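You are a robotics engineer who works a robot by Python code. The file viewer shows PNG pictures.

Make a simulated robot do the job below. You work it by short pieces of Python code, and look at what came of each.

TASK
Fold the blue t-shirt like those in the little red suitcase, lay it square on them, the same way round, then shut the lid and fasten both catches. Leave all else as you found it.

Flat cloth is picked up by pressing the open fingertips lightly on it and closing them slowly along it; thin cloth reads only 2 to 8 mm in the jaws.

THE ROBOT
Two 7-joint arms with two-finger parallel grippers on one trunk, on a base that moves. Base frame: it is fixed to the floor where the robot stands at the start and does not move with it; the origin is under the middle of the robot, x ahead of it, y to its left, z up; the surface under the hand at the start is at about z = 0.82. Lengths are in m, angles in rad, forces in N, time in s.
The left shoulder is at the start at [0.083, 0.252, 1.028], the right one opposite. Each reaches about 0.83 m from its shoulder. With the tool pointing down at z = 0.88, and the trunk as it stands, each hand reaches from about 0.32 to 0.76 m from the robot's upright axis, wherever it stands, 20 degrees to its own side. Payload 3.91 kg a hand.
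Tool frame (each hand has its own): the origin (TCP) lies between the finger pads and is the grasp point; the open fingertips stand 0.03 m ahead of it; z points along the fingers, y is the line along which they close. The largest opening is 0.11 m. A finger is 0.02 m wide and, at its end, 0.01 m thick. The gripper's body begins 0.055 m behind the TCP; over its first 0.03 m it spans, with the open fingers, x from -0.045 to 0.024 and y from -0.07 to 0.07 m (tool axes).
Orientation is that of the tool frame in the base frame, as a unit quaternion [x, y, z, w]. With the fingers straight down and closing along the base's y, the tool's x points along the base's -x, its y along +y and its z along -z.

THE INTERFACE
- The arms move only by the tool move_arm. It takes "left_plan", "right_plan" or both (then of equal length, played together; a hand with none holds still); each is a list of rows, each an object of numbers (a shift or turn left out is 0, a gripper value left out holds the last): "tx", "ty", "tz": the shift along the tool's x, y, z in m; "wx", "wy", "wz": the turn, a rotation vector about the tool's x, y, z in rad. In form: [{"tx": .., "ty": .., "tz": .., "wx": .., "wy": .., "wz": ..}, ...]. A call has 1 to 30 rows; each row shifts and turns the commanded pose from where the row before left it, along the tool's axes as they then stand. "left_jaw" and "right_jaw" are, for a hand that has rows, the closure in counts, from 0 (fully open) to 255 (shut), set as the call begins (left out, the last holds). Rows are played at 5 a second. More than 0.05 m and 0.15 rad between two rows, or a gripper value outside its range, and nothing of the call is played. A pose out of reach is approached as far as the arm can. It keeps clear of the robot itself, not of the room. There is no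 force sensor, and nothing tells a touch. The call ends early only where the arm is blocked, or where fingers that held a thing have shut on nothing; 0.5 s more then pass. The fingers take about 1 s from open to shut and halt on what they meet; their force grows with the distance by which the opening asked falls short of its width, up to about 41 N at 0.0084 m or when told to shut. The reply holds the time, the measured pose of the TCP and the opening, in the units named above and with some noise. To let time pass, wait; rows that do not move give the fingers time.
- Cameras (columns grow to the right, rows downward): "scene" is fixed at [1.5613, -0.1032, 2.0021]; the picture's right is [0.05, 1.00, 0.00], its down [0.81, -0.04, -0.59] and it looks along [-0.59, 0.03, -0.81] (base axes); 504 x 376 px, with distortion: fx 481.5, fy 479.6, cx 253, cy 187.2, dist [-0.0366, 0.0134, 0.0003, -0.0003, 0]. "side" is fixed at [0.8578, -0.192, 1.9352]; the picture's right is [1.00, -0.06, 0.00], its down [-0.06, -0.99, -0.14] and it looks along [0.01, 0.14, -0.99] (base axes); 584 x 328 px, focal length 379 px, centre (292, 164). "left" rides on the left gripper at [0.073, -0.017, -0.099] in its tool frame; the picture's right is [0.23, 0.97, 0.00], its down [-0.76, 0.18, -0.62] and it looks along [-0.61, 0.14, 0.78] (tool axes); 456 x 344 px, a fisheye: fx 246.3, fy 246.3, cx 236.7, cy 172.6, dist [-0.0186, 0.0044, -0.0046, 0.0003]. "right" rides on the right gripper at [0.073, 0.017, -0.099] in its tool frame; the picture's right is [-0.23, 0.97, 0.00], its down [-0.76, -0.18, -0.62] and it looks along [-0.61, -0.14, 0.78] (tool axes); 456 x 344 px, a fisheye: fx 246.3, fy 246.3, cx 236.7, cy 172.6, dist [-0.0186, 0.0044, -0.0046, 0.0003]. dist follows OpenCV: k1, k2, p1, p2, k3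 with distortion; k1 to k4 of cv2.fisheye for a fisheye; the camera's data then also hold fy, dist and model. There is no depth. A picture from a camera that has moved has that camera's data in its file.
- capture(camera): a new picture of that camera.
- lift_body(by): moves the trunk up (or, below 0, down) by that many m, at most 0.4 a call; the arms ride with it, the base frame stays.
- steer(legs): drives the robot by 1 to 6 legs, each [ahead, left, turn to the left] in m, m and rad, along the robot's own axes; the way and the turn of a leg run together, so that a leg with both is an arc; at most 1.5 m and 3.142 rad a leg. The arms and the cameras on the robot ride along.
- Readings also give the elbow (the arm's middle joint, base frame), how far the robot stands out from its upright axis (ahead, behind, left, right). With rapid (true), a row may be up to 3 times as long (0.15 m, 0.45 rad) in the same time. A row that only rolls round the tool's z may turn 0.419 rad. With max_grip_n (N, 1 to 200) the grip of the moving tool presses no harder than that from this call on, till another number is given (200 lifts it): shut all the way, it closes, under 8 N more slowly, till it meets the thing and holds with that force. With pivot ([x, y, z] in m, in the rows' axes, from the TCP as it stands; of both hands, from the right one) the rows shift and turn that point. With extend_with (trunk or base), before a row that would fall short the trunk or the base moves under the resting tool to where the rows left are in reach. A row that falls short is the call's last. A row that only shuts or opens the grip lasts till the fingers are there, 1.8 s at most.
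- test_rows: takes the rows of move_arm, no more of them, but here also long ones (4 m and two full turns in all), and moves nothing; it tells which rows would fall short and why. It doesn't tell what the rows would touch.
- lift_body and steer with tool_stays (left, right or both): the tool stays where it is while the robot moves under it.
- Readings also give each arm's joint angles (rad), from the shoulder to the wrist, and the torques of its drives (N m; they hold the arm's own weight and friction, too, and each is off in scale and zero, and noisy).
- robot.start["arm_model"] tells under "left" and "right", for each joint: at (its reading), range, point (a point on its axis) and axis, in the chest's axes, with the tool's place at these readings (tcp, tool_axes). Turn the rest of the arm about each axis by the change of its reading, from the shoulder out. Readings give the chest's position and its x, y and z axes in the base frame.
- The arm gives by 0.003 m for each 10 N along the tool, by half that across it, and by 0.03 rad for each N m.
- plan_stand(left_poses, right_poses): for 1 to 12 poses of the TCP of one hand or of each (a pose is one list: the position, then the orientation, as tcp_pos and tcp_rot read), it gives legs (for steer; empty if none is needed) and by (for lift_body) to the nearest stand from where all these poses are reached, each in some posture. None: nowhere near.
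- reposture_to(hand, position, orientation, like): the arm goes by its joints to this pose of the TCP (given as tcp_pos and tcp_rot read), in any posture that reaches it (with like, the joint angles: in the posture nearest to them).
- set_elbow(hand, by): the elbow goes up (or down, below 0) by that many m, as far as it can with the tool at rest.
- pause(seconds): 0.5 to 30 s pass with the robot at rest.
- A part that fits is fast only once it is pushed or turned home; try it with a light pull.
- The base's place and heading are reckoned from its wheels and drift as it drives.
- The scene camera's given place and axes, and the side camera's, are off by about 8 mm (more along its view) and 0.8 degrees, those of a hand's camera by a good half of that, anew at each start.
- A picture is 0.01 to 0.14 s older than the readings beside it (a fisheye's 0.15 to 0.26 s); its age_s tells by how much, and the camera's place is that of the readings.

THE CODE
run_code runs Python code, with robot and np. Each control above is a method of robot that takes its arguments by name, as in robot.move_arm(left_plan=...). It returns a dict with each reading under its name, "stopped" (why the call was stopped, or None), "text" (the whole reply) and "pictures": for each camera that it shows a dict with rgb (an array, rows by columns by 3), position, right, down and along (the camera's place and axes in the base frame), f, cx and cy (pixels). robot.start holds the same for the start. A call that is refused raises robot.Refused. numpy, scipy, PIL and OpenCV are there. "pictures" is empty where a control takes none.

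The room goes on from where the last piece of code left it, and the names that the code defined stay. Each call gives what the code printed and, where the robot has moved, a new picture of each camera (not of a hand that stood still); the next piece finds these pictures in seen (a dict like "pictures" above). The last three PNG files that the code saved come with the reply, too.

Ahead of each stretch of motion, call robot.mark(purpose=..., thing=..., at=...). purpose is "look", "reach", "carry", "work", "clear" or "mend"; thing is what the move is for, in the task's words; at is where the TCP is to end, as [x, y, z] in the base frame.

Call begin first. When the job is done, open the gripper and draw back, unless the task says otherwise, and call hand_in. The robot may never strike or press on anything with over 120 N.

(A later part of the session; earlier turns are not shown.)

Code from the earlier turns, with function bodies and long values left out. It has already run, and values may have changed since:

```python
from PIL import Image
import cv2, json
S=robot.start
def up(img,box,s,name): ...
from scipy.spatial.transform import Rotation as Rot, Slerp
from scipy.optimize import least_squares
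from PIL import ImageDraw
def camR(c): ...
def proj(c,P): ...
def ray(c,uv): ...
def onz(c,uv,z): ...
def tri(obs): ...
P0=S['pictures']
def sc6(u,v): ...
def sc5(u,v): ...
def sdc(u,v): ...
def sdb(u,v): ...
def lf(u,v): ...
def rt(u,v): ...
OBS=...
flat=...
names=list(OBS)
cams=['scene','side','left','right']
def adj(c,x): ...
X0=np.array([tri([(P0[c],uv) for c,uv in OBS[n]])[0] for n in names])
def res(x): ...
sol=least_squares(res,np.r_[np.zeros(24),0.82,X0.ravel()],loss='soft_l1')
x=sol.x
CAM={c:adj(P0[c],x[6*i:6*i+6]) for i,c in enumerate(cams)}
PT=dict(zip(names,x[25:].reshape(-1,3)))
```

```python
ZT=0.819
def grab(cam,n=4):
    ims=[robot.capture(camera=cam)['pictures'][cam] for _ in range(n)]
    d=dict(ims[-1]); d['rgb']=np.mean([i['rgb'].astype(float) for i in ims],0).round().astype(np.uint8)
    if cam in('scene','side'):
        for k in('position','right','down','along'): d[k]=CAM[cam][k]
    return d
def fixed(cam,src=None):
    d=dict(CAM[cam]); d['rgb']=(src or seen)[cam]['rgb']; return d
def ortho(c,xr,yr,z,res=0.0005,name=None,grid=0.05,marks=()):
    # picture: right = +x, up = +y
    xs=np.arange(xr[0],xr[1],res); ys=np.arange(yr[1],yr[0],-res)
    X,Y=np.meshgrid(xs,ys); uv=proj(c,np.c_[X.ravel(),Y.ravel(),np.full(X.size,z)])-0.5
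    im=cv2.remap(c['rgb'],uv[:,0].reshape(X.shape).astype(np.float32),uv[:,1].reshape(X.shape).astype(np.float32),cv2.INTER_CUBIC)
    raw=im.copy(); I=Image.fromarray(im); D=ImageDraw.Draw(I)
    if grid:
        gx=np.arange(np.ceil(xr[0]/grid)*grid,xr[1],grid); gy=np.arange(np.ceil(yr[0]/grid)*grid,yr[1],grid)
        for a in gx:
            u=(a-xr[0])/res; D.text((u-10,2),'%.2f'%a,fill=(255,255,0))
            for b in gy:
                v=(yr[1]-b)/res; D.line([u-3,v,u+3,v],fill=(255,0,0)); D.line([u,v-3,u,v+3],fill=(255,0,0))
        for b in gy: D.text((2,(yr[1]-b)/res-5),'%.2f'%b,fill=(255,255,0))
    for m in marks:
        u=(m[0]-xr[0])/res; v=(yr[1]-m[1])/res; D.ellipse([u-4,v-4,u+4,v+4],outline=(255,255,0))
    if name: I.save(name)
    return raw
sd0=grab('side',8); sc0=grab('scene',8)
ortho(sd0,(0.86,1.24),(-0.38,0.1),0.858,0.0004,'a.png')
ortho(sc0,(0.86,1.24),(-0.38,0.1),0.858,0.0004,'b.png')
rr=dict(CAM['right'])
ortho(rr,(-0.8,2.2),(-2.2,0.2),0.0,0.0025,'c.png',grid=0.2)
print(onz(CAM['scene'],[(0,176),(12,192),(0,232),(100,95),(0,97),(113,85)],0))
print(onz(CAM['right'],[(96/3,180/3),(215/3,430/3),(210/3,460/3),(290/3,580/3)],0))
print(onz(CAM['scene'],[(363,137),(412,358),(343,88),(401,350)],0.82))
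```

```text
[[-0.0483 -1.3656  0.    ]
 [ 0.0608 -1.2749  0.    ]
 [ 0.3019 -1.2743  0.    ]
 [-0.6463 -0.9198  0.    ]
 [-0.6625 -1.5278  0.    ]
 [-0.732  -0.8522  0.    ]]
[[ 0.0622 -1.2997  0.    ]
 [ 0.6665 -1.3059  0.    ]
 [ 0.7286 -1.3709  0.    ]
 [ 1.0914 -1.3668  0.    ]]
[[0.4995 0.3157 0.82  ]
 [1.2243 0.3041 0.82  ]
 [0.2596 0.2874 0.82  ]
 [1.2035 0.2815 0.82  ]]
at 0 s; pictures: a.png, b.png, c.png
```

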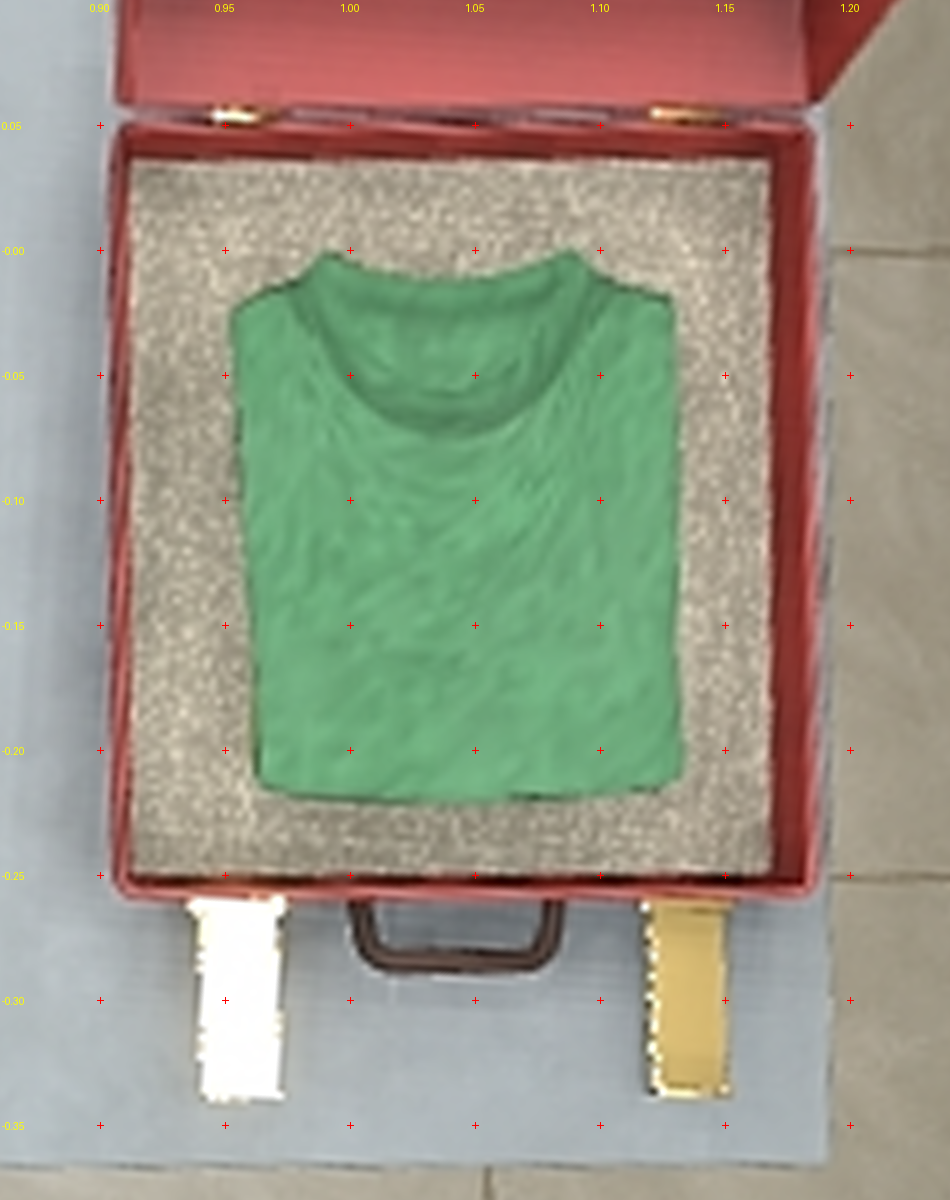

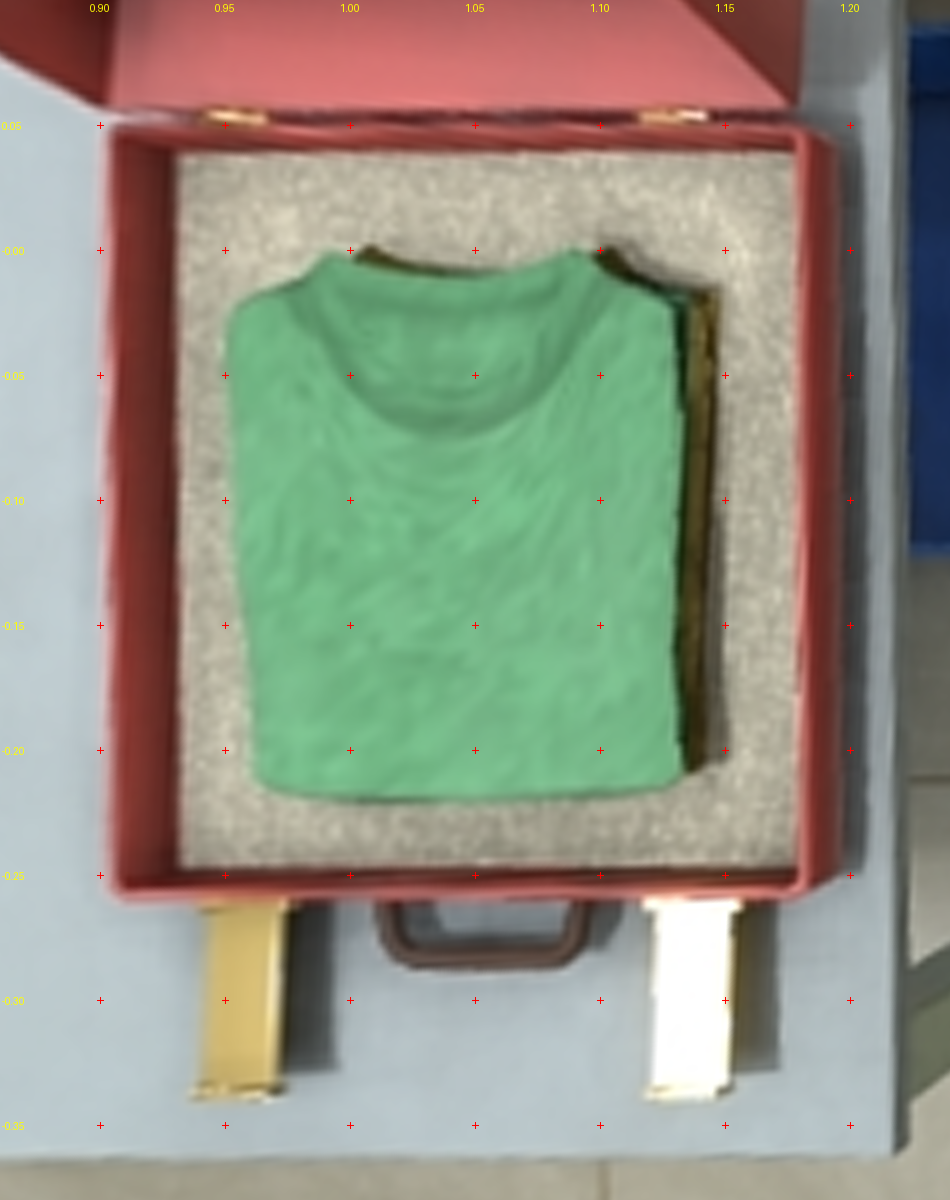

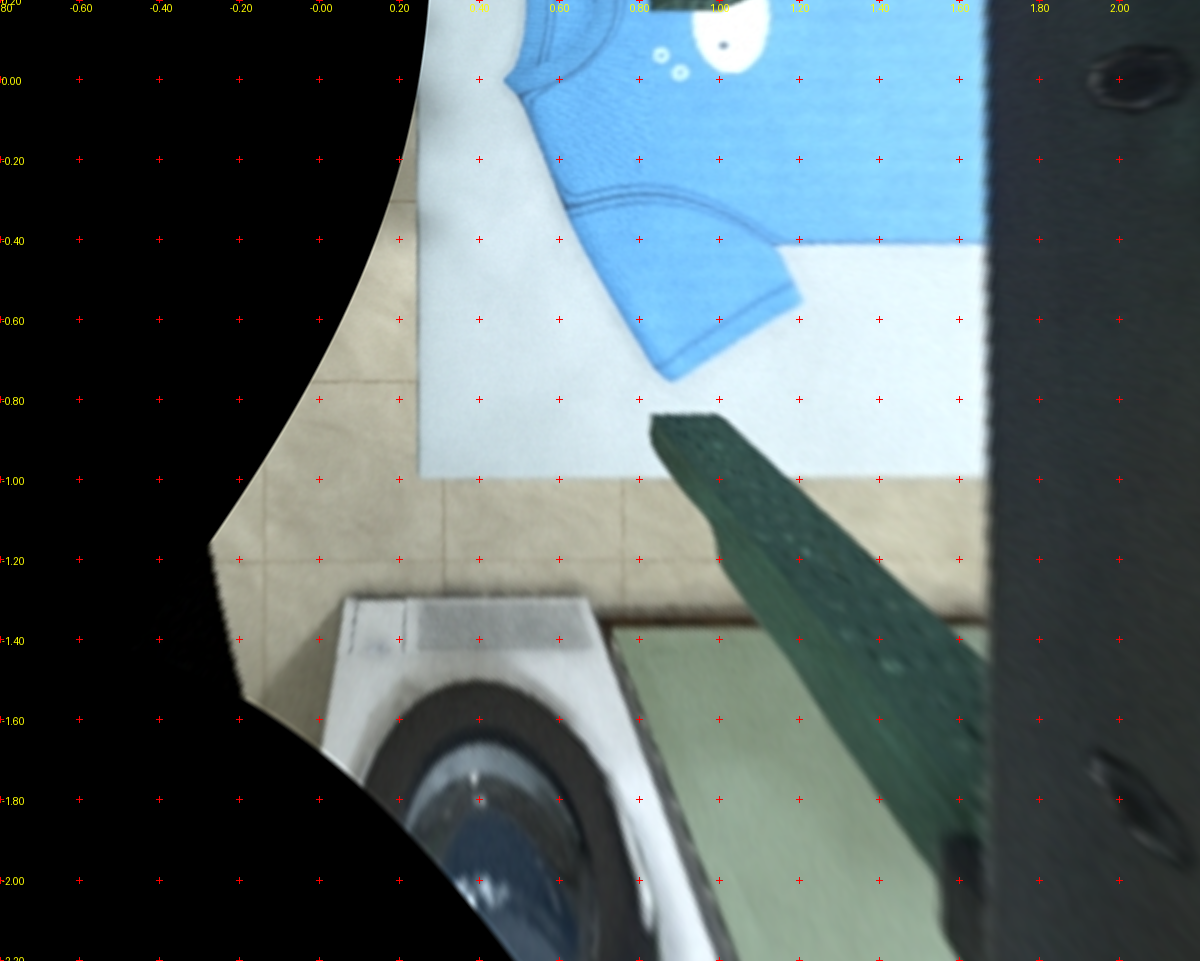

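```python
AM=S['arm_model']; ST=dict(S)
def chestT(st=None):
    st=st or ST; T=np.eye(4); T[:3,:3]=np.array(st['chest axes']).T; T[:3,3]=st['chest position']; return T
def fk(h,q,C=None,pts=False):
    m=AM[h]; T=(chestT() if C is None else C).copy(); Pp=[]; Ax=[]
    for i in range(7):
        p=np.array(m['point'][i]); a=np.array(m['axis'][i]); a=a/np.linalg.norm(a)
        Pp.append(T[:3,:3]@p+T[:3,3]); Ax.append(T[:3,:3]@a)
        R=Rot.from_rotvec(a*(q[i]-m['at'][i])).as_matrix(); E=np.eye(4); E[:3,:3]=R; E[:3,3]=p-R@p; T=T@E
    p=T[:3,:3]@np.array(m['tcp'])+T[:3,3]; R=T[:3,:3]@np.array(m['tool_axes']).T
    return (p,R,np.array(Pp),np.array(Ax)) if pts else (p,R)
def ik(h,p,R,q0,C=None,it=60):
    q=np.array(q0,float); rg=np.array(AM[h]['range'])
    for _ in range(it):
        pp,RR,Pp,Ax=fk(h,q,C,True)
        e=np.r_[p-pp,0.3*Rot.from_matrix(R@RR.T).as_rotvec()]
        if np.linalg.norm(e)<2e-4: break
        J=np.vstack([np.cross(Ax,pp-Pp).T,0.3*Ax.T]); W=np.ones(7)
        for k in range(3):
            Jw=J*W; dq=W*(Jw.T@np.linalg.solve(Jw@Jw.T+1e-3*np.eye(6),e))
            bad=((q+dq>rg[:,1]-0.02)&(dq>0))|((q+dq<rg[:,0]+0.02)&(dq<0))
            if not (bad&(W>0)).any(): break
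            W[bad]=0
        dq*=min(1,0.3/(np.abs(dq).max()+1e-9)); q=np.clip(q+dq,rg[:,0]+0.01,rg[:,1]-0.01)
    return q,np.linalg.norm(e)
R0=np.diag([-1.,1,-1])
def rz(d): return Rot.from_euler('z',d,degrees=True).as_matrix()
def rx(d): return Rot.from_euler('x',d,degrees=True).as_matrix()
def ry(d): return Rot.from_euler('y',d,degrees=True).as_matrix()
def meas(h,st=None):
    st=st or ST; return np.array(st[h+'_tcp_pos'],float),Rot.from_quat(st[h+'_tcp_rot']).as_matrix()
CMD={h:meas(h) for h in('left','right')}
def rows_of(start,poses):
    p,R=start; out=[]
    for pn,Rn in poses:
        t=R.T@(np.array(pn)-p); w=Rot.from_matrix(R.T@Rn).as_rotvec()
        out.append(dict(tx=float(t[0]),ty=float(t[1]),tz=float(t[2]),wx=float(w[0]),wy=float(w[1]),wz=float(w[2]))); p,R=np.array(pn),Rn
    return out
def tip(p,R): return (np.array(p,float)-0.03*R[:,2],R)   # pose whose fingertips' middle is at p
for h in('left','right'): print(fk(h,ST[h+'_joint angles'])[0],ST[h+'_tcp_pos'])
for h,uv in(('left',None),):
    p,R=meas(h)
    for sy in(-1,1):
        for sx in(-1,1): print(sx,sy,proj(CAM['left'],p+R@np.array([0.01*sx,0.055*sy,0.03]))*3)
for tilt in(0,10,20):
    L=tip([0.750,0.041,0.82],ry(-tilt)@R0); Rr=tip([0.352,0.041,0.82],rz(180)@R0)
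    mid=(np.array([0.34,-0.06,0.97]),rz(-90)@R0)
    r=robot.test_rows(left_plan=rows_of(CMD['left'],[(np.array([0.6,0.08,0.97]),L[1]),L]),right_plan=rows_of(CMD['right'],[mid,Rr]))
    print(tilt,r['text'])
print(r.keys())
```

```text
[0.4172 0.1078 1.0464] [0.4177, 0.1078, 1.0463]
[ 0.3315 -0.1548  1.0346] [0.3316, -0.1548, 1.0343]
-1 -1 [[457.5717 409.8594]]
1 -1 [[462.28  325.126]]
-1 1 [[943.3433 503.7075]]
1 1 [[978.5013 432.4674]]
0 left hand would fall short: row 2 (row 2: the arm is stretched; short by 0.076 m and 0.0 rad; no clear posture reaches the last pose from here; it does with the base 0.1 m ahead and 0.0 to the left and the trunk moved by -0.15; with extend_with the robot looks for a place from which the rows are in reach)
right hand would fall short: row 1, 2 (row 1: joint 1, 7 at its end (1 is at the shoulder); short by 0.008 m and 0.105 rad; another posture of the arm reaches the last pose; with extend_with the robot looks for a place from which the rows are in reach)
10 left hand would fall short: row 2 (row 2: the arm is stretched; short by 0.027 m and 0.0 rad; no clear posture reaches the last pose from here; it does with the base 0.1 m ahead and 0.0 to the left; it does with the tool turned by [0.0, -0.524, 0.0] rad about the base axes; with extend_with the robot looks for a place from which the rows are in reach)
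right hand would fall short: row 1, 2 (row 1: joint 1, 7 at its end (1 is at the shoulder); short by 0.008 m and 0.105 rad; another posture of the arm reaches the last pose; with extend_with the robot looks for a place from which the rows are in reach)
20 right hand would fall short: row 1, 2 (row 1: joint 1, 7 at its end (1 is at the shoulder); short by 0.008 m and 0.105 rad; another posture of the arm reaches the last pose; with extend_with the robot looks for a place from which the rows are in reach)
dict_keys(['stopped', 'text', 'right hand would fall short', 'pictures'])
at 0 s; pictures: scene, side
```

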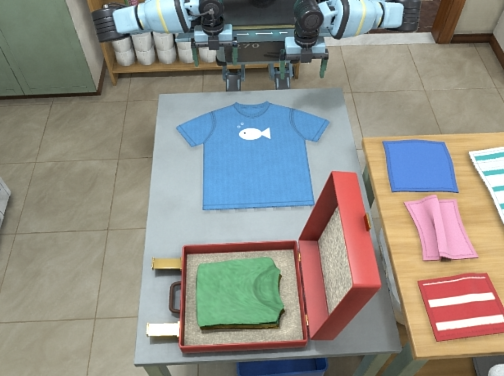

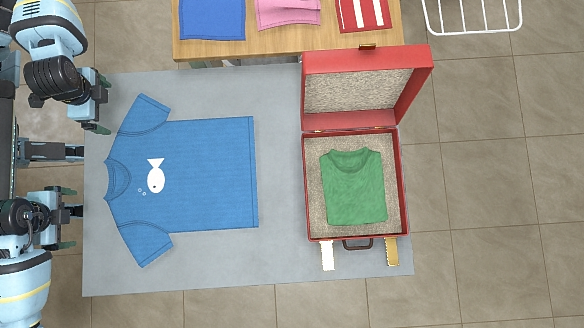

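```python
from scipy.interpolate import CubicSpline, PchipInterpolator
from scipy.spatial.transform import RotationSpline
def lineposes(c,phi,z,lean,half,tl,tr):
    # two pinches on a line through c, turned by phi; lean>0: fingers point to the body side; tl/tr: lean along the line
    u=rz(phi)@np.array([1.,0,0]); c=np.array([c[0],c[1],z])
    B=rz(phi)@rx(-lean)
    return tip(c+half*u,B@ry(-tl)@R0),tip(c-half*u,B@ry(-tr)@R0)
def simpath(h,poses,q0=None,C=None,show=True):
    q=np.array(ST[h+'_joint angles'] if q0 is None else q0); out=[]
    for p,R in poses:
        q,e=ik(h,p,R,q,C); out.append(q)
        if show: print(h,np.round(p,3),np.round(q,2),'err %.4f'%e,'elbow',np.round(fk(h,q,C,True)[2][3],2))
    return out
keys=[((0.551,0.041),0,0.82,0,0.199,20,0),
      ((0.545,0.035),8,0.90,0,0.2,20,0),
      ((0.50,0.01),35,1.0,8,0.2,17,0),
      ((0.42,-0.02),68,1.11,22,0.2,12,0),
      ((0.34,-0.04),90,1.18,35,0.2,10,0),
      ((0.42,-0.04),90,1.08,25,0.2,10,0),
      ((0.54,-0.04),90,0.96,8,0.2,10,0),
      ((0.665,-0.04),90,0.835,-15,0.2,10,0)]
PS=[lineposes(*k) for k in keys]
simpath('left',[p[0] for p in PS]); simpath('right',[p[1] for p in PS])
r=robot.test_rows(left_plan=rows_of(CMD['left'],[p[0] for p in PS]),right_plan=rows_of(CMD['right'],[p[1] for p in PS]))
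print(r['text'])
```

```text
left [0.74  0.041 0.848] [ 2.21 -0.05 -1.71  0.61 -1.65  1.25 -2.45] err 0.0001 elbow [0.41 0.2  1.04]
left [0.733 0.061 0.928] [ 2.34 -0.01 -1.69  0.67 -1.62  1.39 -2.31] err 0.0001 elbow [0.41 0.22 1.08]
left [0.654 0.123 1.028] [ 2.54  0.33 -1.63  1.21 -1.55  1.59 -1.64] err 0.0000 elbow [0.39 0.33 1.14]
left [0.482 0.164 1.137] [ 2.83  0.64 -1.49  1.83 -1.36  1.78 -0.71] err 0.0000 elbow [0.31 0.43 1.2 ]
left [0.323 0.155 1.204] [ 2.83  0.76 -1.16  2.27 -1.27  1.78 -0.02] err 0.1072 elbow [0.28 0.46 1.2 ]
left [0.408 0.155 1.107] [ 2.77  0.61 -1.36  2.09 -1.3   1.94 -0.05] err 0.0000 elbow [0.32 0.42 1.2 ]
left [0.536 0.155 0.989] [ 2.47  0.52 -1.54  1.69 -1.48  1.83 -0.41] err 0.0002 elbow [0.37 0.39 1.12]
left [0.673 0.155 0.864] [ 2.21 -0.11 -1.7   0.19 -1.53  1.87 -1.31] err 0.0079 elbow [0.41 0.19 1.04]
right [0.352 0.041 0.85 ] [ 2.37  0.11 -1.7   1.99  1.71 -1.39  1.86] err 0.0001 elbow [ 0.41 -0.26  1.09]
right [0.347 0.007 0.93 ] [ 2.49  0.23 -1.56  2.06  1.89 -1.5   1.69] err 0.0000 elbow [ 0.4  -0.3   1.13]
right [ 0.334 -0.101  1.03 ] [ 2.63  0.49 -1.35  2.19  2.1  -1.8   1.15] err 0.0001 elbow [ 0.35 -0.38  1.17]
right [ 0.335 -0.201  1.138] [ 2.63  0.92 -1.13  2.35  1.98 -1.8   0.29] err 0.0919 elbow [ 0.28 -0.5   1.14]
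right [ 0.323 -0.24   1.205] [ 2.63  1.11 -0.87  2.33  1.92 -1.8  -0.3 ] err 0.0873 elbow [ 0.22 -0.54  1.12]
right [ 0.407 -0.24   1.107] [ 2.55  0.93 -1.08  2.18  1.81 -1.95 -0.28] err 0.0000 elbow [ 0.28 -0.5   1.12]
right [ 0.536 -0.24   0.99 ] [ 2.28  0.79 -1.27  1.77  1.61 -1.85 -0.59] err 0.0001 elbow [ 0.33 -0.47  1.07]
right [ 0.673 -0.24   0.864] [ 2.18  0.16 -1.47  0.38  1.53 -1.88 -1.34] err 0.0001 elbow [ 0.42 -0.28  1.04]
left hand would fall short: row 5, 6, 7, 8 (row 5: the arm would meet the robot's body; short by 0.164 m and 0.419 rad; the last pose is in reach with the trunk moved by -0.1 m; with extend_with the robot looks for a place from which the rows are in reach)
right hand would fall short: row 4, 5, 6 (row 4: the arm would meet the robot's body; short by 0.141 m and 0.611 rad; another posture of the arm reaches the last pose; with extend_with the robot looks for a place from which the rows are in reach)
at 0 s; pictures: scene, side
```

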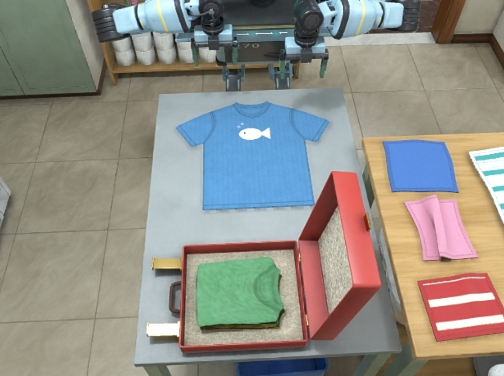

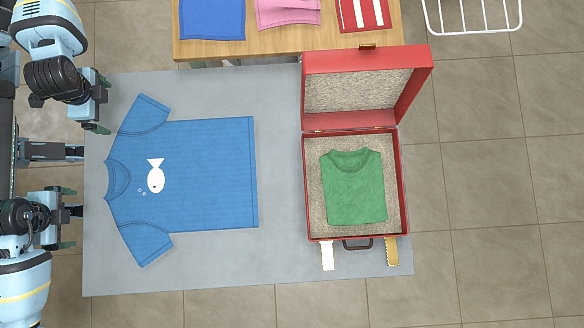

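```python
up(sc0['rgb'],(80,0,440,120),4,'a.png')
up(sd0['rgb'],(0,0,130,328),4,'b.png')
up(sc0['rgb'],(120,320,420,376),4,'c.png')
for z in(0,0.1,0.3,0.5,0.7):
    print(z,onz(CAM['scene'],[(233,75),(233,90),(281,73),(281,88)],z)[:,:2].tolist(),onz(CAM['side'],[(83,152),(20,152),(83,211)],z)[:,:2].tolist())
```

```text
0 [[-0.7863035658053228, -0.11296316699477534], [-0.6490614787160323, -0.1160947045710155], [-0.790884026822134, 0.18794936056047024], [-0.6529873459219115, 0.17649875370354007]] [[-0.19985993575894012, 0.21828448652229748], [-0.5266675347396905, 0.2383114307975261], [-0.19394516192574063, -0.08663557264349699]]
0.1 [[-0.6696014197984654, -0.11229198425005399], [-0.5391998063350201, -0.11526743850919421], [-0.6739535796910059, 0.1736223437580734], [-0.5429299989366294, 0.16274246251356994]] [[-0.14482800307607113, 0.19687983866391406], [-0.4547473666170341, 0.21587186284819493], [-0.13921888337508825, -0.09228305400524318]]
0.3 [[-0.4361971277847505, -0.11094961876061127], [-0.31947646157299614, -0.11361290638555163], [-0.44009268542875013, 0.1449683101532797], [-0.32281530496606514, 0.13522988013362966]] [[-0.03476413771033393, 0.15407054294714728], [-0.3109070303717214, 0.17099272694953266], [-0.029766326273783617, -0.10357801672873558]]
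0.5 [[-0.2027928357710358, -0.10960725327116858], [-0.09975311681097221, -0.11195837426190905], [-0.20623179116649415, 0.116314276548486], [-0.10270061099550154, 0.10771729775368943]] [[0.07529972765540338, 0.1112612472303805], [-0.16706669412640873, 0.1261135910508704], [0.07968623082752102, -0.11487297945222796]]
0.7 [[0.030611456242679136, -0.10826488778172585], [0.1199702279510515, -0.11030384213826647], [0.027629103095761387, 0.08766024294369232], [0.11741408297506228, 0.08020471537374918]] [[0.1853635930211407, 0.06845195151361372], [-0.02322635788109595, 0.08123445515220817], [0.18913878792882566, -0.12616794217572036]]
at 0 s; pictures: a.png, b.png, c.png
```

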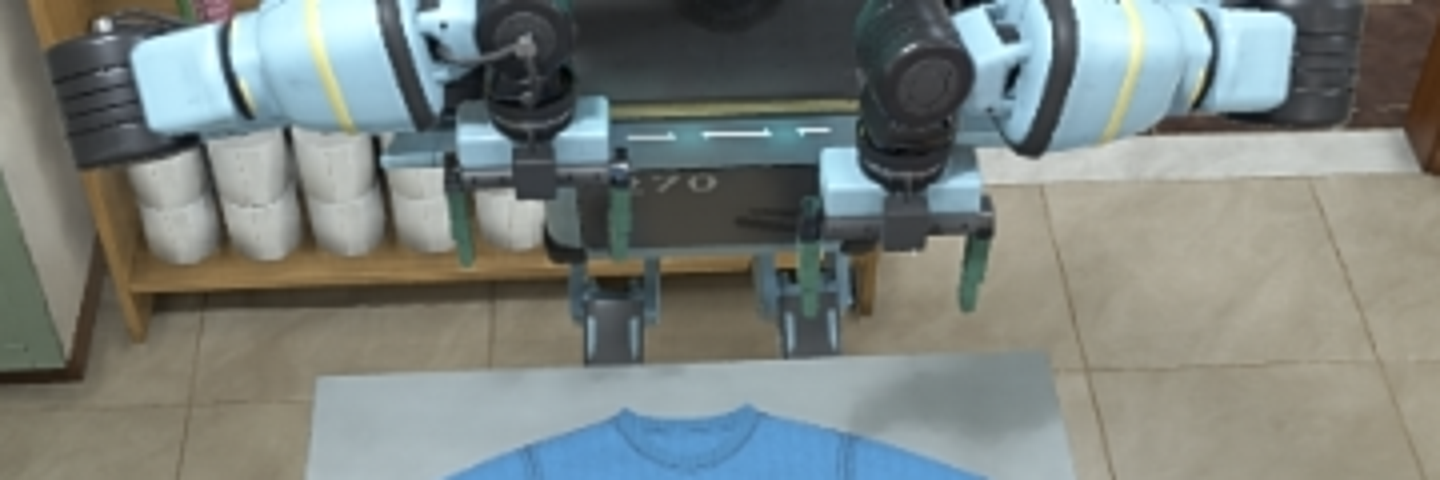

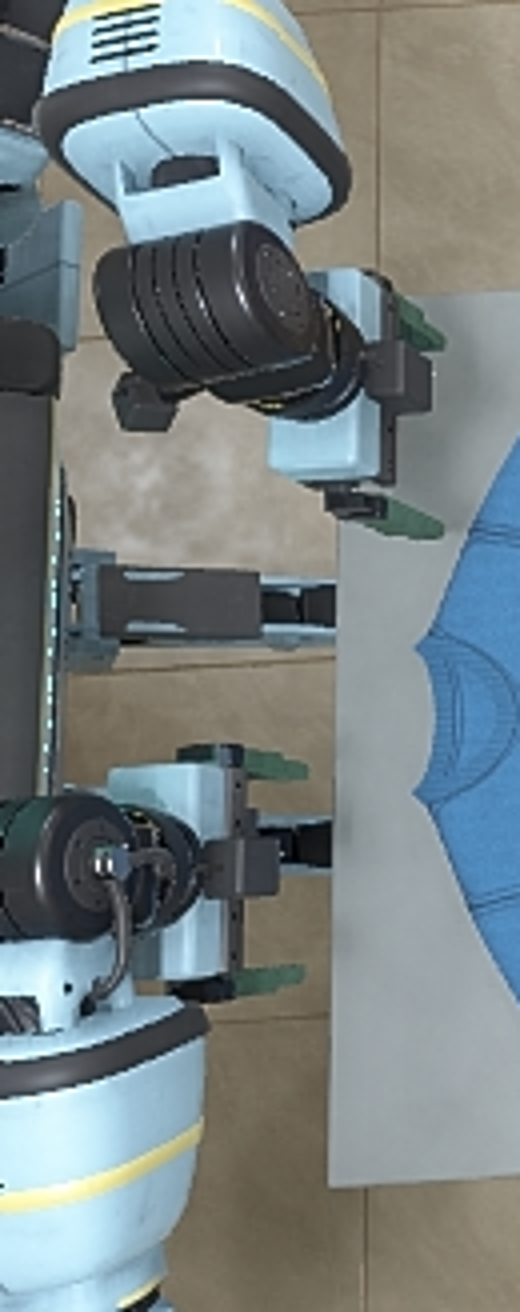

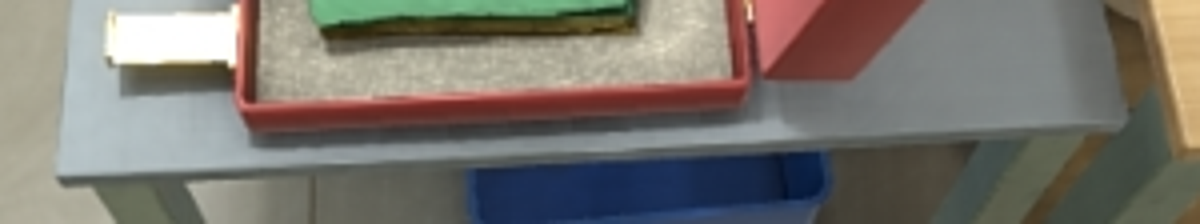

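```python
def test(PS,start=None,short=True):
    start=start or CMD
    r=robot.test_rows(left_plan=rows_of(start['left'],[p[0] for p in PS]),right_plan=rows_of(start['right'],[p[1] for p in PS]))
    t=r['text']
    return ' | '.join(l.split('; with extend')[0][:170] for l in t.split('\n')) if short else t
import time
t0=time.time()
for xh in(0.36,0.40,0.44):
  for lean,inl in((20,0),(35,0),(10,25),(25,25),(40,25),(25,45),(45,45)):
    keys=[((0.551,0.041),0,0.82,0,0.199,20,0),
      ((0.545,0.035),10,0.90,0,0.2,20,0),
      ((0.54,0.0),55,1.0,lean*.3,0.2,10,0),
      ((0.52,-0.02),90,1.12,lean*.8,0.2,-inl*.6,inl*.6),
      ((xh,-0.02),90,1.17,lean,0.2,-inl,inl),
      ((xh+0.1,-0.02),90,1.07,lean*.7,0.2,-inl*.7,inl*.7),
      ((xh+0.2,-0.02),90,0.97,lean*.3,0.2,-inl*.4,inl*.4),
      ((xh+0.32,-0.02),90,0.835,0,0.2,0,0)]
    print(xh,lean,inl,test([lineposes(*k) for k in keys]))
print(time.time()-t0)
```

```text
0.36 20 0 left hand would fall short: row 5, 6 (row 5: the arm would meet the robot's body; short by 0.075 m and 0.035 rad; another posture of the arm reaches the last pose
0.36 35 0 left hand would fall short: row 5, 6 (row 5: the arm would meet the robot's body; short by 0.13 m and 0.105 rad; another posture of the arm reaches the last pose
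0.36 10 25 every row is in reach
0.36 25 25 left hand would fall short: row 5, 6 (row 5: the arm would meet the robot's body; short by 0.057 m and 0.07 rad; another posture of the arm reaches the last pose
0.36 40 25 left hand would fall short: row 5, 6 (row 5: the arm would meet the robot's body; short by 0.079 m and 0.105 rad; another posture of the arm reaches the last pose
0.36 25 45 every row is in reach
0.36 45 45 every row is in reach
0.4 20 0 left hand would fall short: row 5, 6 (row 5: the arm would meet the robot's body; short by 0.027 m and 0.017 rad; another posture of the arm reaches the last pose
0.4 35 0 left hand would fall short: row 5, 6 (row 5: the arm would meet the robot's body; short by 0.092 m and 0.087 rad; another posture of the arm reaches the last pose
0.4 10 25 every row is in reach
0.4 25 25 every row is in reach
0.4 40 25 left hand would fall short: row 5 (row 5: the arm would meet the robot's body; short by 0.045 m and 0.07 rad; another posture of the arm reaches the last pose
0.4 25 45 every row is in reach
0.4 45 45 every row is in reach
0.44 20 0 left hand would fall short: row 8 (row 8: the arm is stretched; short by 0.052 m and 0.035 rad; no clear posture reaches the last pose from here; it does with the base 0. | right hand would fall short: row 8 (row 8: the arm is stretched; short by 0.049 m and 0.035 rad; no clear posture reaches the last pose from here; it does with the base 0
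0.44 35 0 left hand would fall short: row 5, 6, 8 (row 5: the arm would meet the robot's body; short by 0.053 m and 0.07 rad; no clear posture reaches the last pose from here; it d | right hand would fall short: row 8 (row 8: the arm is stretched; short by 0.044 m and 0.035 rad; no clear posture reaches the last pose from here; it does with the base 0
0.44 10 25 left hand would fall short: row 8 (row 8: the arm is stretched; short by 0.056 m and 0.07 rad; no clear posture reaches the last pose from here; it does with the base 0.1 | right hand would fall short: row 8 (row 8: the arm is stretched; short by 0.052 m and 0.052 rad; no clear posture reaches the last pose from here; it does with the base 0
0.44 25 25 left hand would fall short: row 8 (row 8: the arm is stretched; short by 0.05 m and 0.052 rad; no clear posture reaches the last pose from here; it does with the base 0.1 | right hand would fall short: row 8 (row 8: the arm is stretched; short by 0.046 m and 0.052 rad; no clear posture reaches the last pose from here; it does with the base 0
0.44 40 25 left hand would fall short: row 5, 8 (row 5: the arm would meet the robot's body; short by 0.012 m and 0.035 rad; no clear posture reaches the last pose from here; it doe | right hand would fall short: row 8 (row 8: the arm is stretched; short by 0.042 m and 0.07 rad; no clear posture reaches the last pose from here; it does with the base 0.
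0.44 25 45 left hand would fall short: row 8 (row 8: the arm is stretched; short by 0.049 m and 0.087 rad; no clear posture reaches the last pose from here; it does with the base 0. | right hand would fall short: row 8 (row 8: the arm is stretched; short by 0.045 m and 0.087 rad; no clear posture reaches the last pose from here; it does with the base 0
0.44 45 45 left hand would fall short: row 8 (row 8: the arm is stretched; short by 0.042 m and 0.087 rad; no clear posture reaches the last pose from here; it does with the base 0. | right hand would fall short: row 8 (row 8: the arm is stretched; short by 0.04 m and 0.087 rad; no clear posture reaches the last pose from here; it does with the base 0.
9.480162620544434
at 0 s; pictures: scene, side
```

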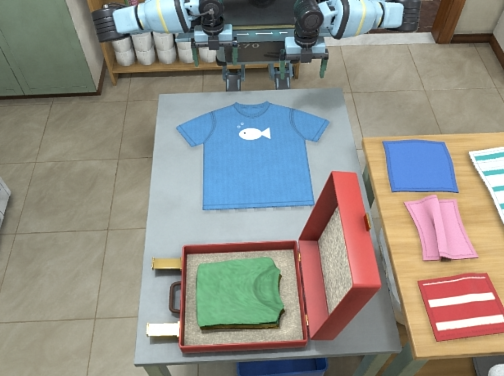

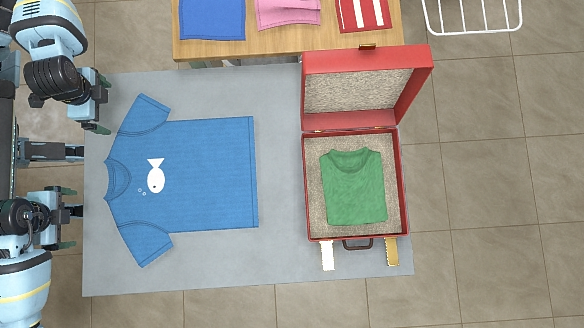

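```python
for xh in(0.36,0.38):
  for lean,il,ir in((0,0,0),(10,0,0),(15,0,0),(5,10,10),(10,10,10),(15,10,10),(10,17,17)):
    yc=0.0
    keys=[((0.549,0.041),0,0.82,0,0.198,18,0),
      ((0.545,0.035),10,0.90,0,0.2,18,0),
      ((0.54,0.01),50,1.0,lean*.3,0.2,12,0),
      ((0.48,yc),85,1.12,lean*.8,0.2,-il*.6,ir*.6),
      ((xh,yc),90,1.165,lean,0.2,-il,ir),
      ((xh+0.1,yc),90,1.07,lean*.7,0.2,-il*.7,ir*.7),
      ((xh+0.2,yc),90,0.97,lean*.3,0.2,0,0),
      ((xh+0.33,yc),90,0.835,-5,0.2,10,0)]
    print(xh,lean,il,ir,test([lineposes(*k) for k in keys]))
```

```text
0.36 0 0 0 left hand would fall short: row 5 (row 5: joint 1, 6 at its end (1 is at the shoulder); short by 0.031 m and 0.017 rad; another posture of the arm reaches the last pose | right hand would fall short: row 5 (row 5: joint 1, 6 at its end (1 is at the shoulder); short by 0.026 m and 0.017 rad; another posture of the arm reaches the last pose
0.36 10 0 0 left hand would fall short: row 5 (row 5: the arm would meet the robot's body; short by 0.023 m and 0.017 rad; another posture of the arm reaches the last pose
0.36 15 0 0 left hand would fall short: row 5 (row 5: the arm would meet the robot's body; short by 0.033 m and 0.017 rad; another posture of the arm reaches the last pose | right hand would fall short: row 5 (row 5: the arm would meet the robot's body; short by 0.007 m and 0.0 rad; another posture of the arm reaches the last pose
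0.36 5 10 10 left hand would fall short: row 5 (row 5: the arm would meet the robot's body; short by 0.005 m and 0.0 rad; another posture of the arm reaches the last pose
0.36 10 10 10 left hand would fall short: row 5 (row 5: the arm would meet the robot's body; short by 0.02 m and 0.017 rad; another posture of the arm reaches the last pose
0.36 15 10 10 left hand would fall short: row 5 (row 5: the arm would meet the robot's body; short by 0.037 m and 0.035 rad; another posture of the arm reaches the last pose
0.36 10 17 17 left hand would fall short: row 5 (row 5: the arm would meet the robot's body; short by 0.009 m and 0.017 rad; another posture of the arm reaches the last pose
0.38 0 0 0 left hand would fall short: row 5, 8 (row 5: joint 1, 6 at its end (1 is at the shoulder); short by 0.022 m and 0.017 rad; the last pose is in reach with the trunk moved  | right hand would fall short: row 5, 8 (row 5: joint 1, 6 at its end (1 is at the shoulder); short by 0.019 m and 0.017 rad; the last pose is in reach with the trunk moved
0.38 10 0 0 left hand would fall short: row 8 (row 8: the arm is stretched; short by 0.012 m and 0.017 rad; the last pose is in reach with the trunk moved by -0.1 m | right hand would fall short: row 8 (row 8: the arm is stretched; short by 0.008 m and 0.0 rad; the last pose is in reach with the trunk moved by -0.05 m
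0.38 15 0 0 left hand would fall short: row 5, 8 (row 5: the arm would meet the robot's body; short by 0.016 m and 0.017 rad; the last pose is in reach with the trunk moved by -0.1 m | right hand would fall short: row 8 (row 8: the arm is stretched; short by 0.008 m and 0.0 rad; the last pose is in reach with the trunk moved by -0.05 m
0.38 5 10 10 left hand would fall short: row 8 (row 8: the arm is stretched; short by 0.012 m and 0.017 rad; the last pose is in reach with the trunk moved by -0.1 m | right hand would fall short: row 8 (row 8: the arm is stretched; short by 0.007 m and 0.0 rad; the last pose is in reach with the trunk moved by -0.05 m
0.38 10 10 10 left hand would fall short: row 8 (row 8: the arm is stretched; short by 0.012 m and 0.017 rad; the last pose is in reach with the trunk moved by -0.1 m | right hand would fall short: row 8 (row 8: the arm is stretched; short by 0.008 m and 0.0 rad; the last pose is in reach with the trunk moved by -0.05 m
0.38 15 10 10 left hand would fall short: row 5, 8 (row 5: the arm would meet the robot's body; short by 0.013 m and 0.017 rad; the last pose is in reach with the trunk moved by -0.1 m | right hand would fall short: row 8 (row 8: the arm is stretched; short by 0.007 m and 0.0 rad; the last pose is in reach with the trunk moved by -0.05 m
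0.38 10 17 17 left hand would fall short: row 8 (row 8: the arm is stretched; short by 0.012 m and 0.017 rad; the last pose is in reach with the trunk moved by -0.1 m | right hand would fall short: row 8 (row 8: the arm is stretched; short by 0.008 m and 0.0 rad; the last pose is in reach with the trunk moved by -0.05 m
at 0 s; pictures: scene, side
```

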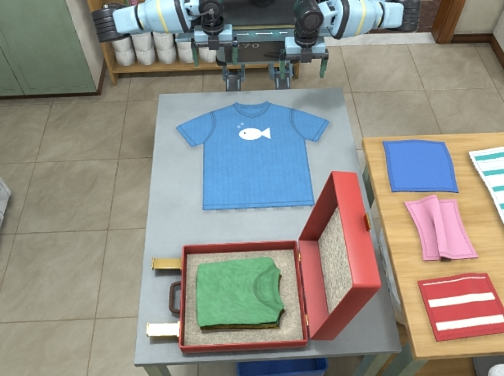

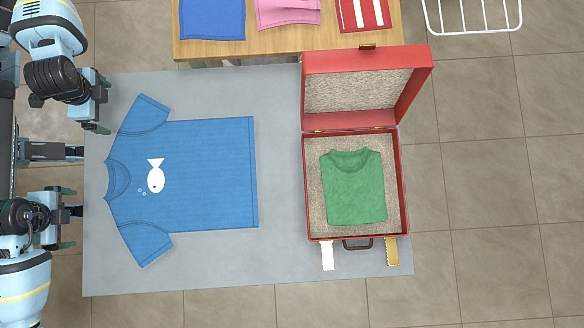

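```python
HS=('left','right')
def jaw(w): return int(round(255*(1-w/0.11)))
def report(r):
    global ST
    ST.update({k:v for k,v in r.items() if k!='pictures'})
    if r.get('stopped'): print('STOPPED:',r['stopped'],'\n',r['text'][:600])
    for h in HS:
        p,R=meas(h); e=p-CMD[h][0]; a=Rot.from_matrix(R@CMD[h][1].T).as_rotvec()
        print(h,'tip',np.round(p+0.03*R[:,2],4),'err',np.round(e,4),np.round(a,3),'open',ST[h+'_opening'],'tq',ST[h+'_joint torques'])
    print('t',ST['time_s'],'chest',ST['chest position'])
def dense(keys,n=200):
    # smooth curve through key poses (list of (p,R)), uniform in key index
    t=np.arange(len(keys)); P=np.array([k[0] for k in keys]); s=np.linspace(0,len(keys)-1,n)
    Rs=Rot.from_matrix([k[1] for k in keys])
    if len(keys)==2: return [(P[0]+(P[1]-P[0])*a,R) for a,R in zip(s,Slerp(t,Rs)(s).as_matrix())]
    rv=[np.zeros(3)]; Q=Rs.as_quat()
    for i in range(1,len(Q)):
        if Q[i]@Q[i-1]<0: Q[i]=-Q[i]
    q=PchipInterpolator(t,Q)(s)
    return list(zip(PchipInterpolator(t,P)(s),Rot.from_quat(q).as_matrix()))
def timed(D,v=0.035,w=0.11,ramp=2.5):
    # D: hand -> dense poses; returns hand -> poses, one a row, eased at both ends
    n=len(next(iter(D.values()))); ds=np.zeros(n-1)
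    for d in D.values():
        P=np.array([k[0] for k in d]); Rs=Rot.from_matrix([k[1] for k in d])
        ds=np.maximum(ds,np.maximum(np.linalg.norm(np.diff(P,axis=0),axis=1)/v,(Rs[1:]*Rs[:-1].inv()).magnitude()/w))
    s=np.r_[0,np.cumsum(ds+1e-9)]; N=1
    while True:
        k=np.arange(N)+0.5; vel=np.minimum(1,np.minimum(k,N-k)/ramp) if ramp else np.ones(N)
        if vel.sum()>=s[-1]: break
        N+=1
    u=np.interp(np.cumsum(vel)/vel.sum()*s[-1],s,np.arange(n)); out={}
    for h,d in D.items():
        P=np.array([k[0] for k in d]); sl=Slerp(np.arange(n),Rot.from_matrix([k[1] for k in d]))
        out[h]=list(zip(np.stack([np.interp(u,np.arange(n),P[:,i]) for i in range(3)],1),sl(np.clip(u,0,n-1)).as_matrix()))
    return out
def chk(T):
    n=len(next(iter(T.values()))); idx=sorted(set(np.linspace(0,n-1,min(n,30)).round().astype(int)))
    return robot.test_rows(**{h+'_plan':rows_of(CMD[h],[T[h][i] for i in idx]) for h in T})['text']
def play(T,jaws=None,quiet=False,**kw):
    n=len(next(iter(T.values()))); parts=int(np.ceil(n/30)); cut=np.linspace(0,n,parts+1).round().astype(int)
    for a,b in zip(cut[:-1],cut[1:]):
        args={h+'_plan':rows_of(CMD[h],T[h][a:b]) for h in T}
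        if jaws and a==0: args.update({h+'_jaw':j for h,j in jaws.items()})
        r=robot.move_arm(**args,**kw)
        for h in T: CMD[h]=T[h][b-1]
        ST.update({k:v for k,v in r.items() if k!='pictures'})
        if r.get('stopped'): break
    if not quiet or r.get('stopped'): report(r)
    return r
def plan(v=0.035,w=0.11,ramp=2.5,**K): return timed({h:dense([CMD[h]]+list(k)) for h,k in K.items()},v,w,ramp)
def still(n=1,hands=HS): return {h:[CMD[h]]*n for h in hands}
YF=0.043
GL=lambda z: tip([0.751,YF,z],ry(-20)@R0)
GR=lambda z: tip([0.356,YF,z],R0)
T=plan(left=[tip([0.60,0.085,0.97],ry(-10)@R0),tip([0.735,0.048,0.89],ry(-19)@R0),GL(0.840)],
       right=[tip([0.338,-0.09,0.97],R0),tip([0.353,0.025,0.89],R0),GR(0.837)])
print(len(T['left']),chk(T))
print(test([(GL(0.84),GR(0.837)),(GL(0.815),GR(0.812))]))
if 'every row' in chk(T):
    robot.mark(purpose='reach',thing='blue t-shirt',at=[float(a) for a in GL(0.82)[0]])
    r=play(T,{'left':jaw(0.045),'right':jaw(0.045)})
    print(r['text'])
```

```text
14 every row is in reach
every row is in reach
left tip [0.7515 0.0435 0.8396] err [ 0.0005  0.0005 -0.0004] [-0.002 -0.001  0.002] open 0.0452 tq [17.0, 1.87, 5.05, -1.36, -0.13, -0.37, -0.05]
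right tip [0.3561 0.0435 0.8369] err [ 0.0001  0.0004 -0.0001] [ 0.004  0.    -0.002] open 0.0454 tq [13.96, -0.51, 7.73, -0.55, -0.01, 0.02, -0.08]
t 3.3 chest [0.066, 0.0, 1.0394]
time_s: 3.3
left_tcp_pos: [0.7412, 0.0435, 0.8678]
left_tcp_rot: [-0.001, 0.985, -0.001, 0.174]
left_opening: 0.0452
left_joint angles: [2.244, -0.054, -1.724, 0.599, -1.613, 1.267, -2.461]
left_joint torques: [17.0, 1.87, 5.05, -1.36, -0.13, -0.37, -0.05]
left_elbow: [0.4131, 0.2052, 1.049]
right_tcp_pos: [0.3561, 0.0434, 0.8669]
right_tcp_rot: [0.001, 1.0, 0.002, 0.0]
right_opening: 0.0454
right_joint angles: [2.4, 0.108, -1.679, 1.974, 1.754, -1.403, 1.841]
right_joint torques: [13.96, -0.51, 7.73, -0.55, -0.01, 0.02, -0.08]
right_elbow: [0.4079, -0.2579, 1.102]
left joints allow a turn about the tool's z of: [0.524, -5.411]
right joints allow a turn about the tool's z of: [1.222, -4.712]
trunk travel left (down, up): [-0.288, 0.226]
robot x, y, heading: [0.0005, 0.0007, 0.002]
stands out: [0.76, 0.32, 0.31, 0.32]
chest position: [0.066, 0.0, 1.0394]
chest axes: [[0.827, 0.0, -0.5622], [0.0, 1.0, 0.0], [0.5622, 0.0, 0.827]]
at 3 s; pictures: scene, right, left, side
```

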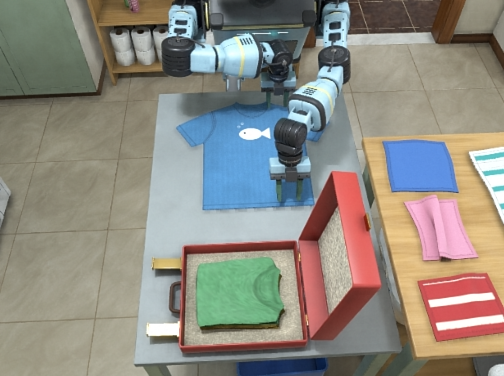

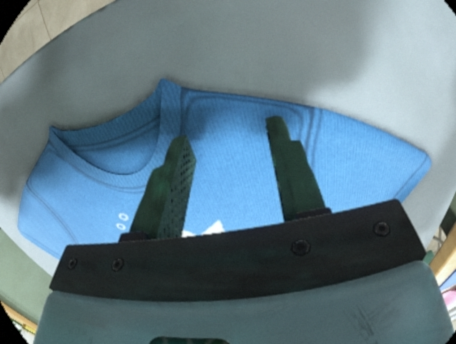

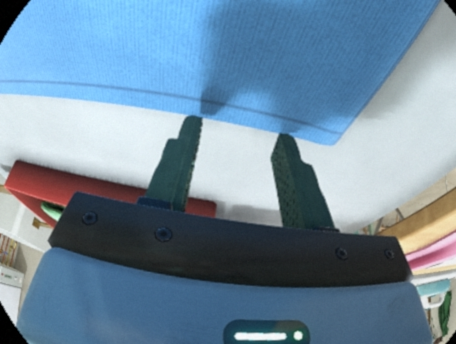

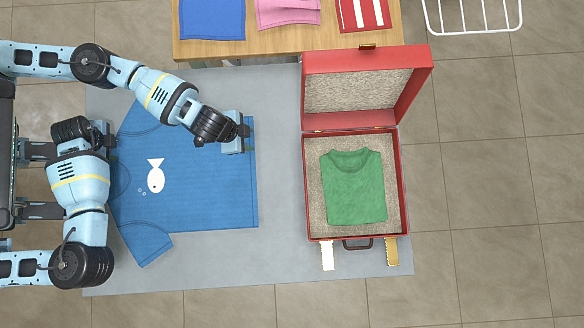

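```python
rg=grab('right',3); lg=grab('left',3)
def hfix(c,h):
    # apply the mount correction found at the start
    R0c=camR(P0[h]); Rc=camR(CAM[h]); d=dict(c); Rn=camR(c)
    dR=R0c.T@Rc; dp=R0c.T@(np.array(CAM[h]['position'])-np.array(P0[h]['position']))
    M=Rn@dR; d['right'],d['down'],d['along']=M[:,0],M[:,1],M[:,2]; d['position']=np.array(c['position'])+Rn@dp; return d
def overlay(c,pts,s,name,box=None):
    box=box or (0,0,c['rgb'].shape[1],c['rgb'].shape[0])
    I=Image.fromarray(c['rgb']).crop(box); I=I.resize((I.width*s,I.height*s),Image.BICUBIC); D=ImageDraw.Draw(I)
    if len(pts):
        for u,v in (proj(c,pts)-np.array(box[:2]))*s: D.ellipse([u-3,v-3,u+3,v+3],outline=(255,0,0))
    I.save(name)
def tipcorners(h):
    p,R=meas(h); w=ST[h+'_opening']/2
    return [p+R@np.array([0.01*a,w*b,0.03]) for a in(-1,1) for b in(-1,1)]
pts=[PT[n] for n in flat]
overlay(hfix(rg,'right'),pts+tipcorners('right'),3,'a.png')
overlay(hfix(lg,'left'),[PT['hemL']*a+PT['hemR']*(1-a) for a in np.linspace(0,1,25)]+[PT['hemL']*a+PT['pitL']*(1-a) for a in np.linspace(0,1,15)]+tipcorners('left'),3,'b.png')
```

```text
at 3 s; pictures: a.png, b.png
```

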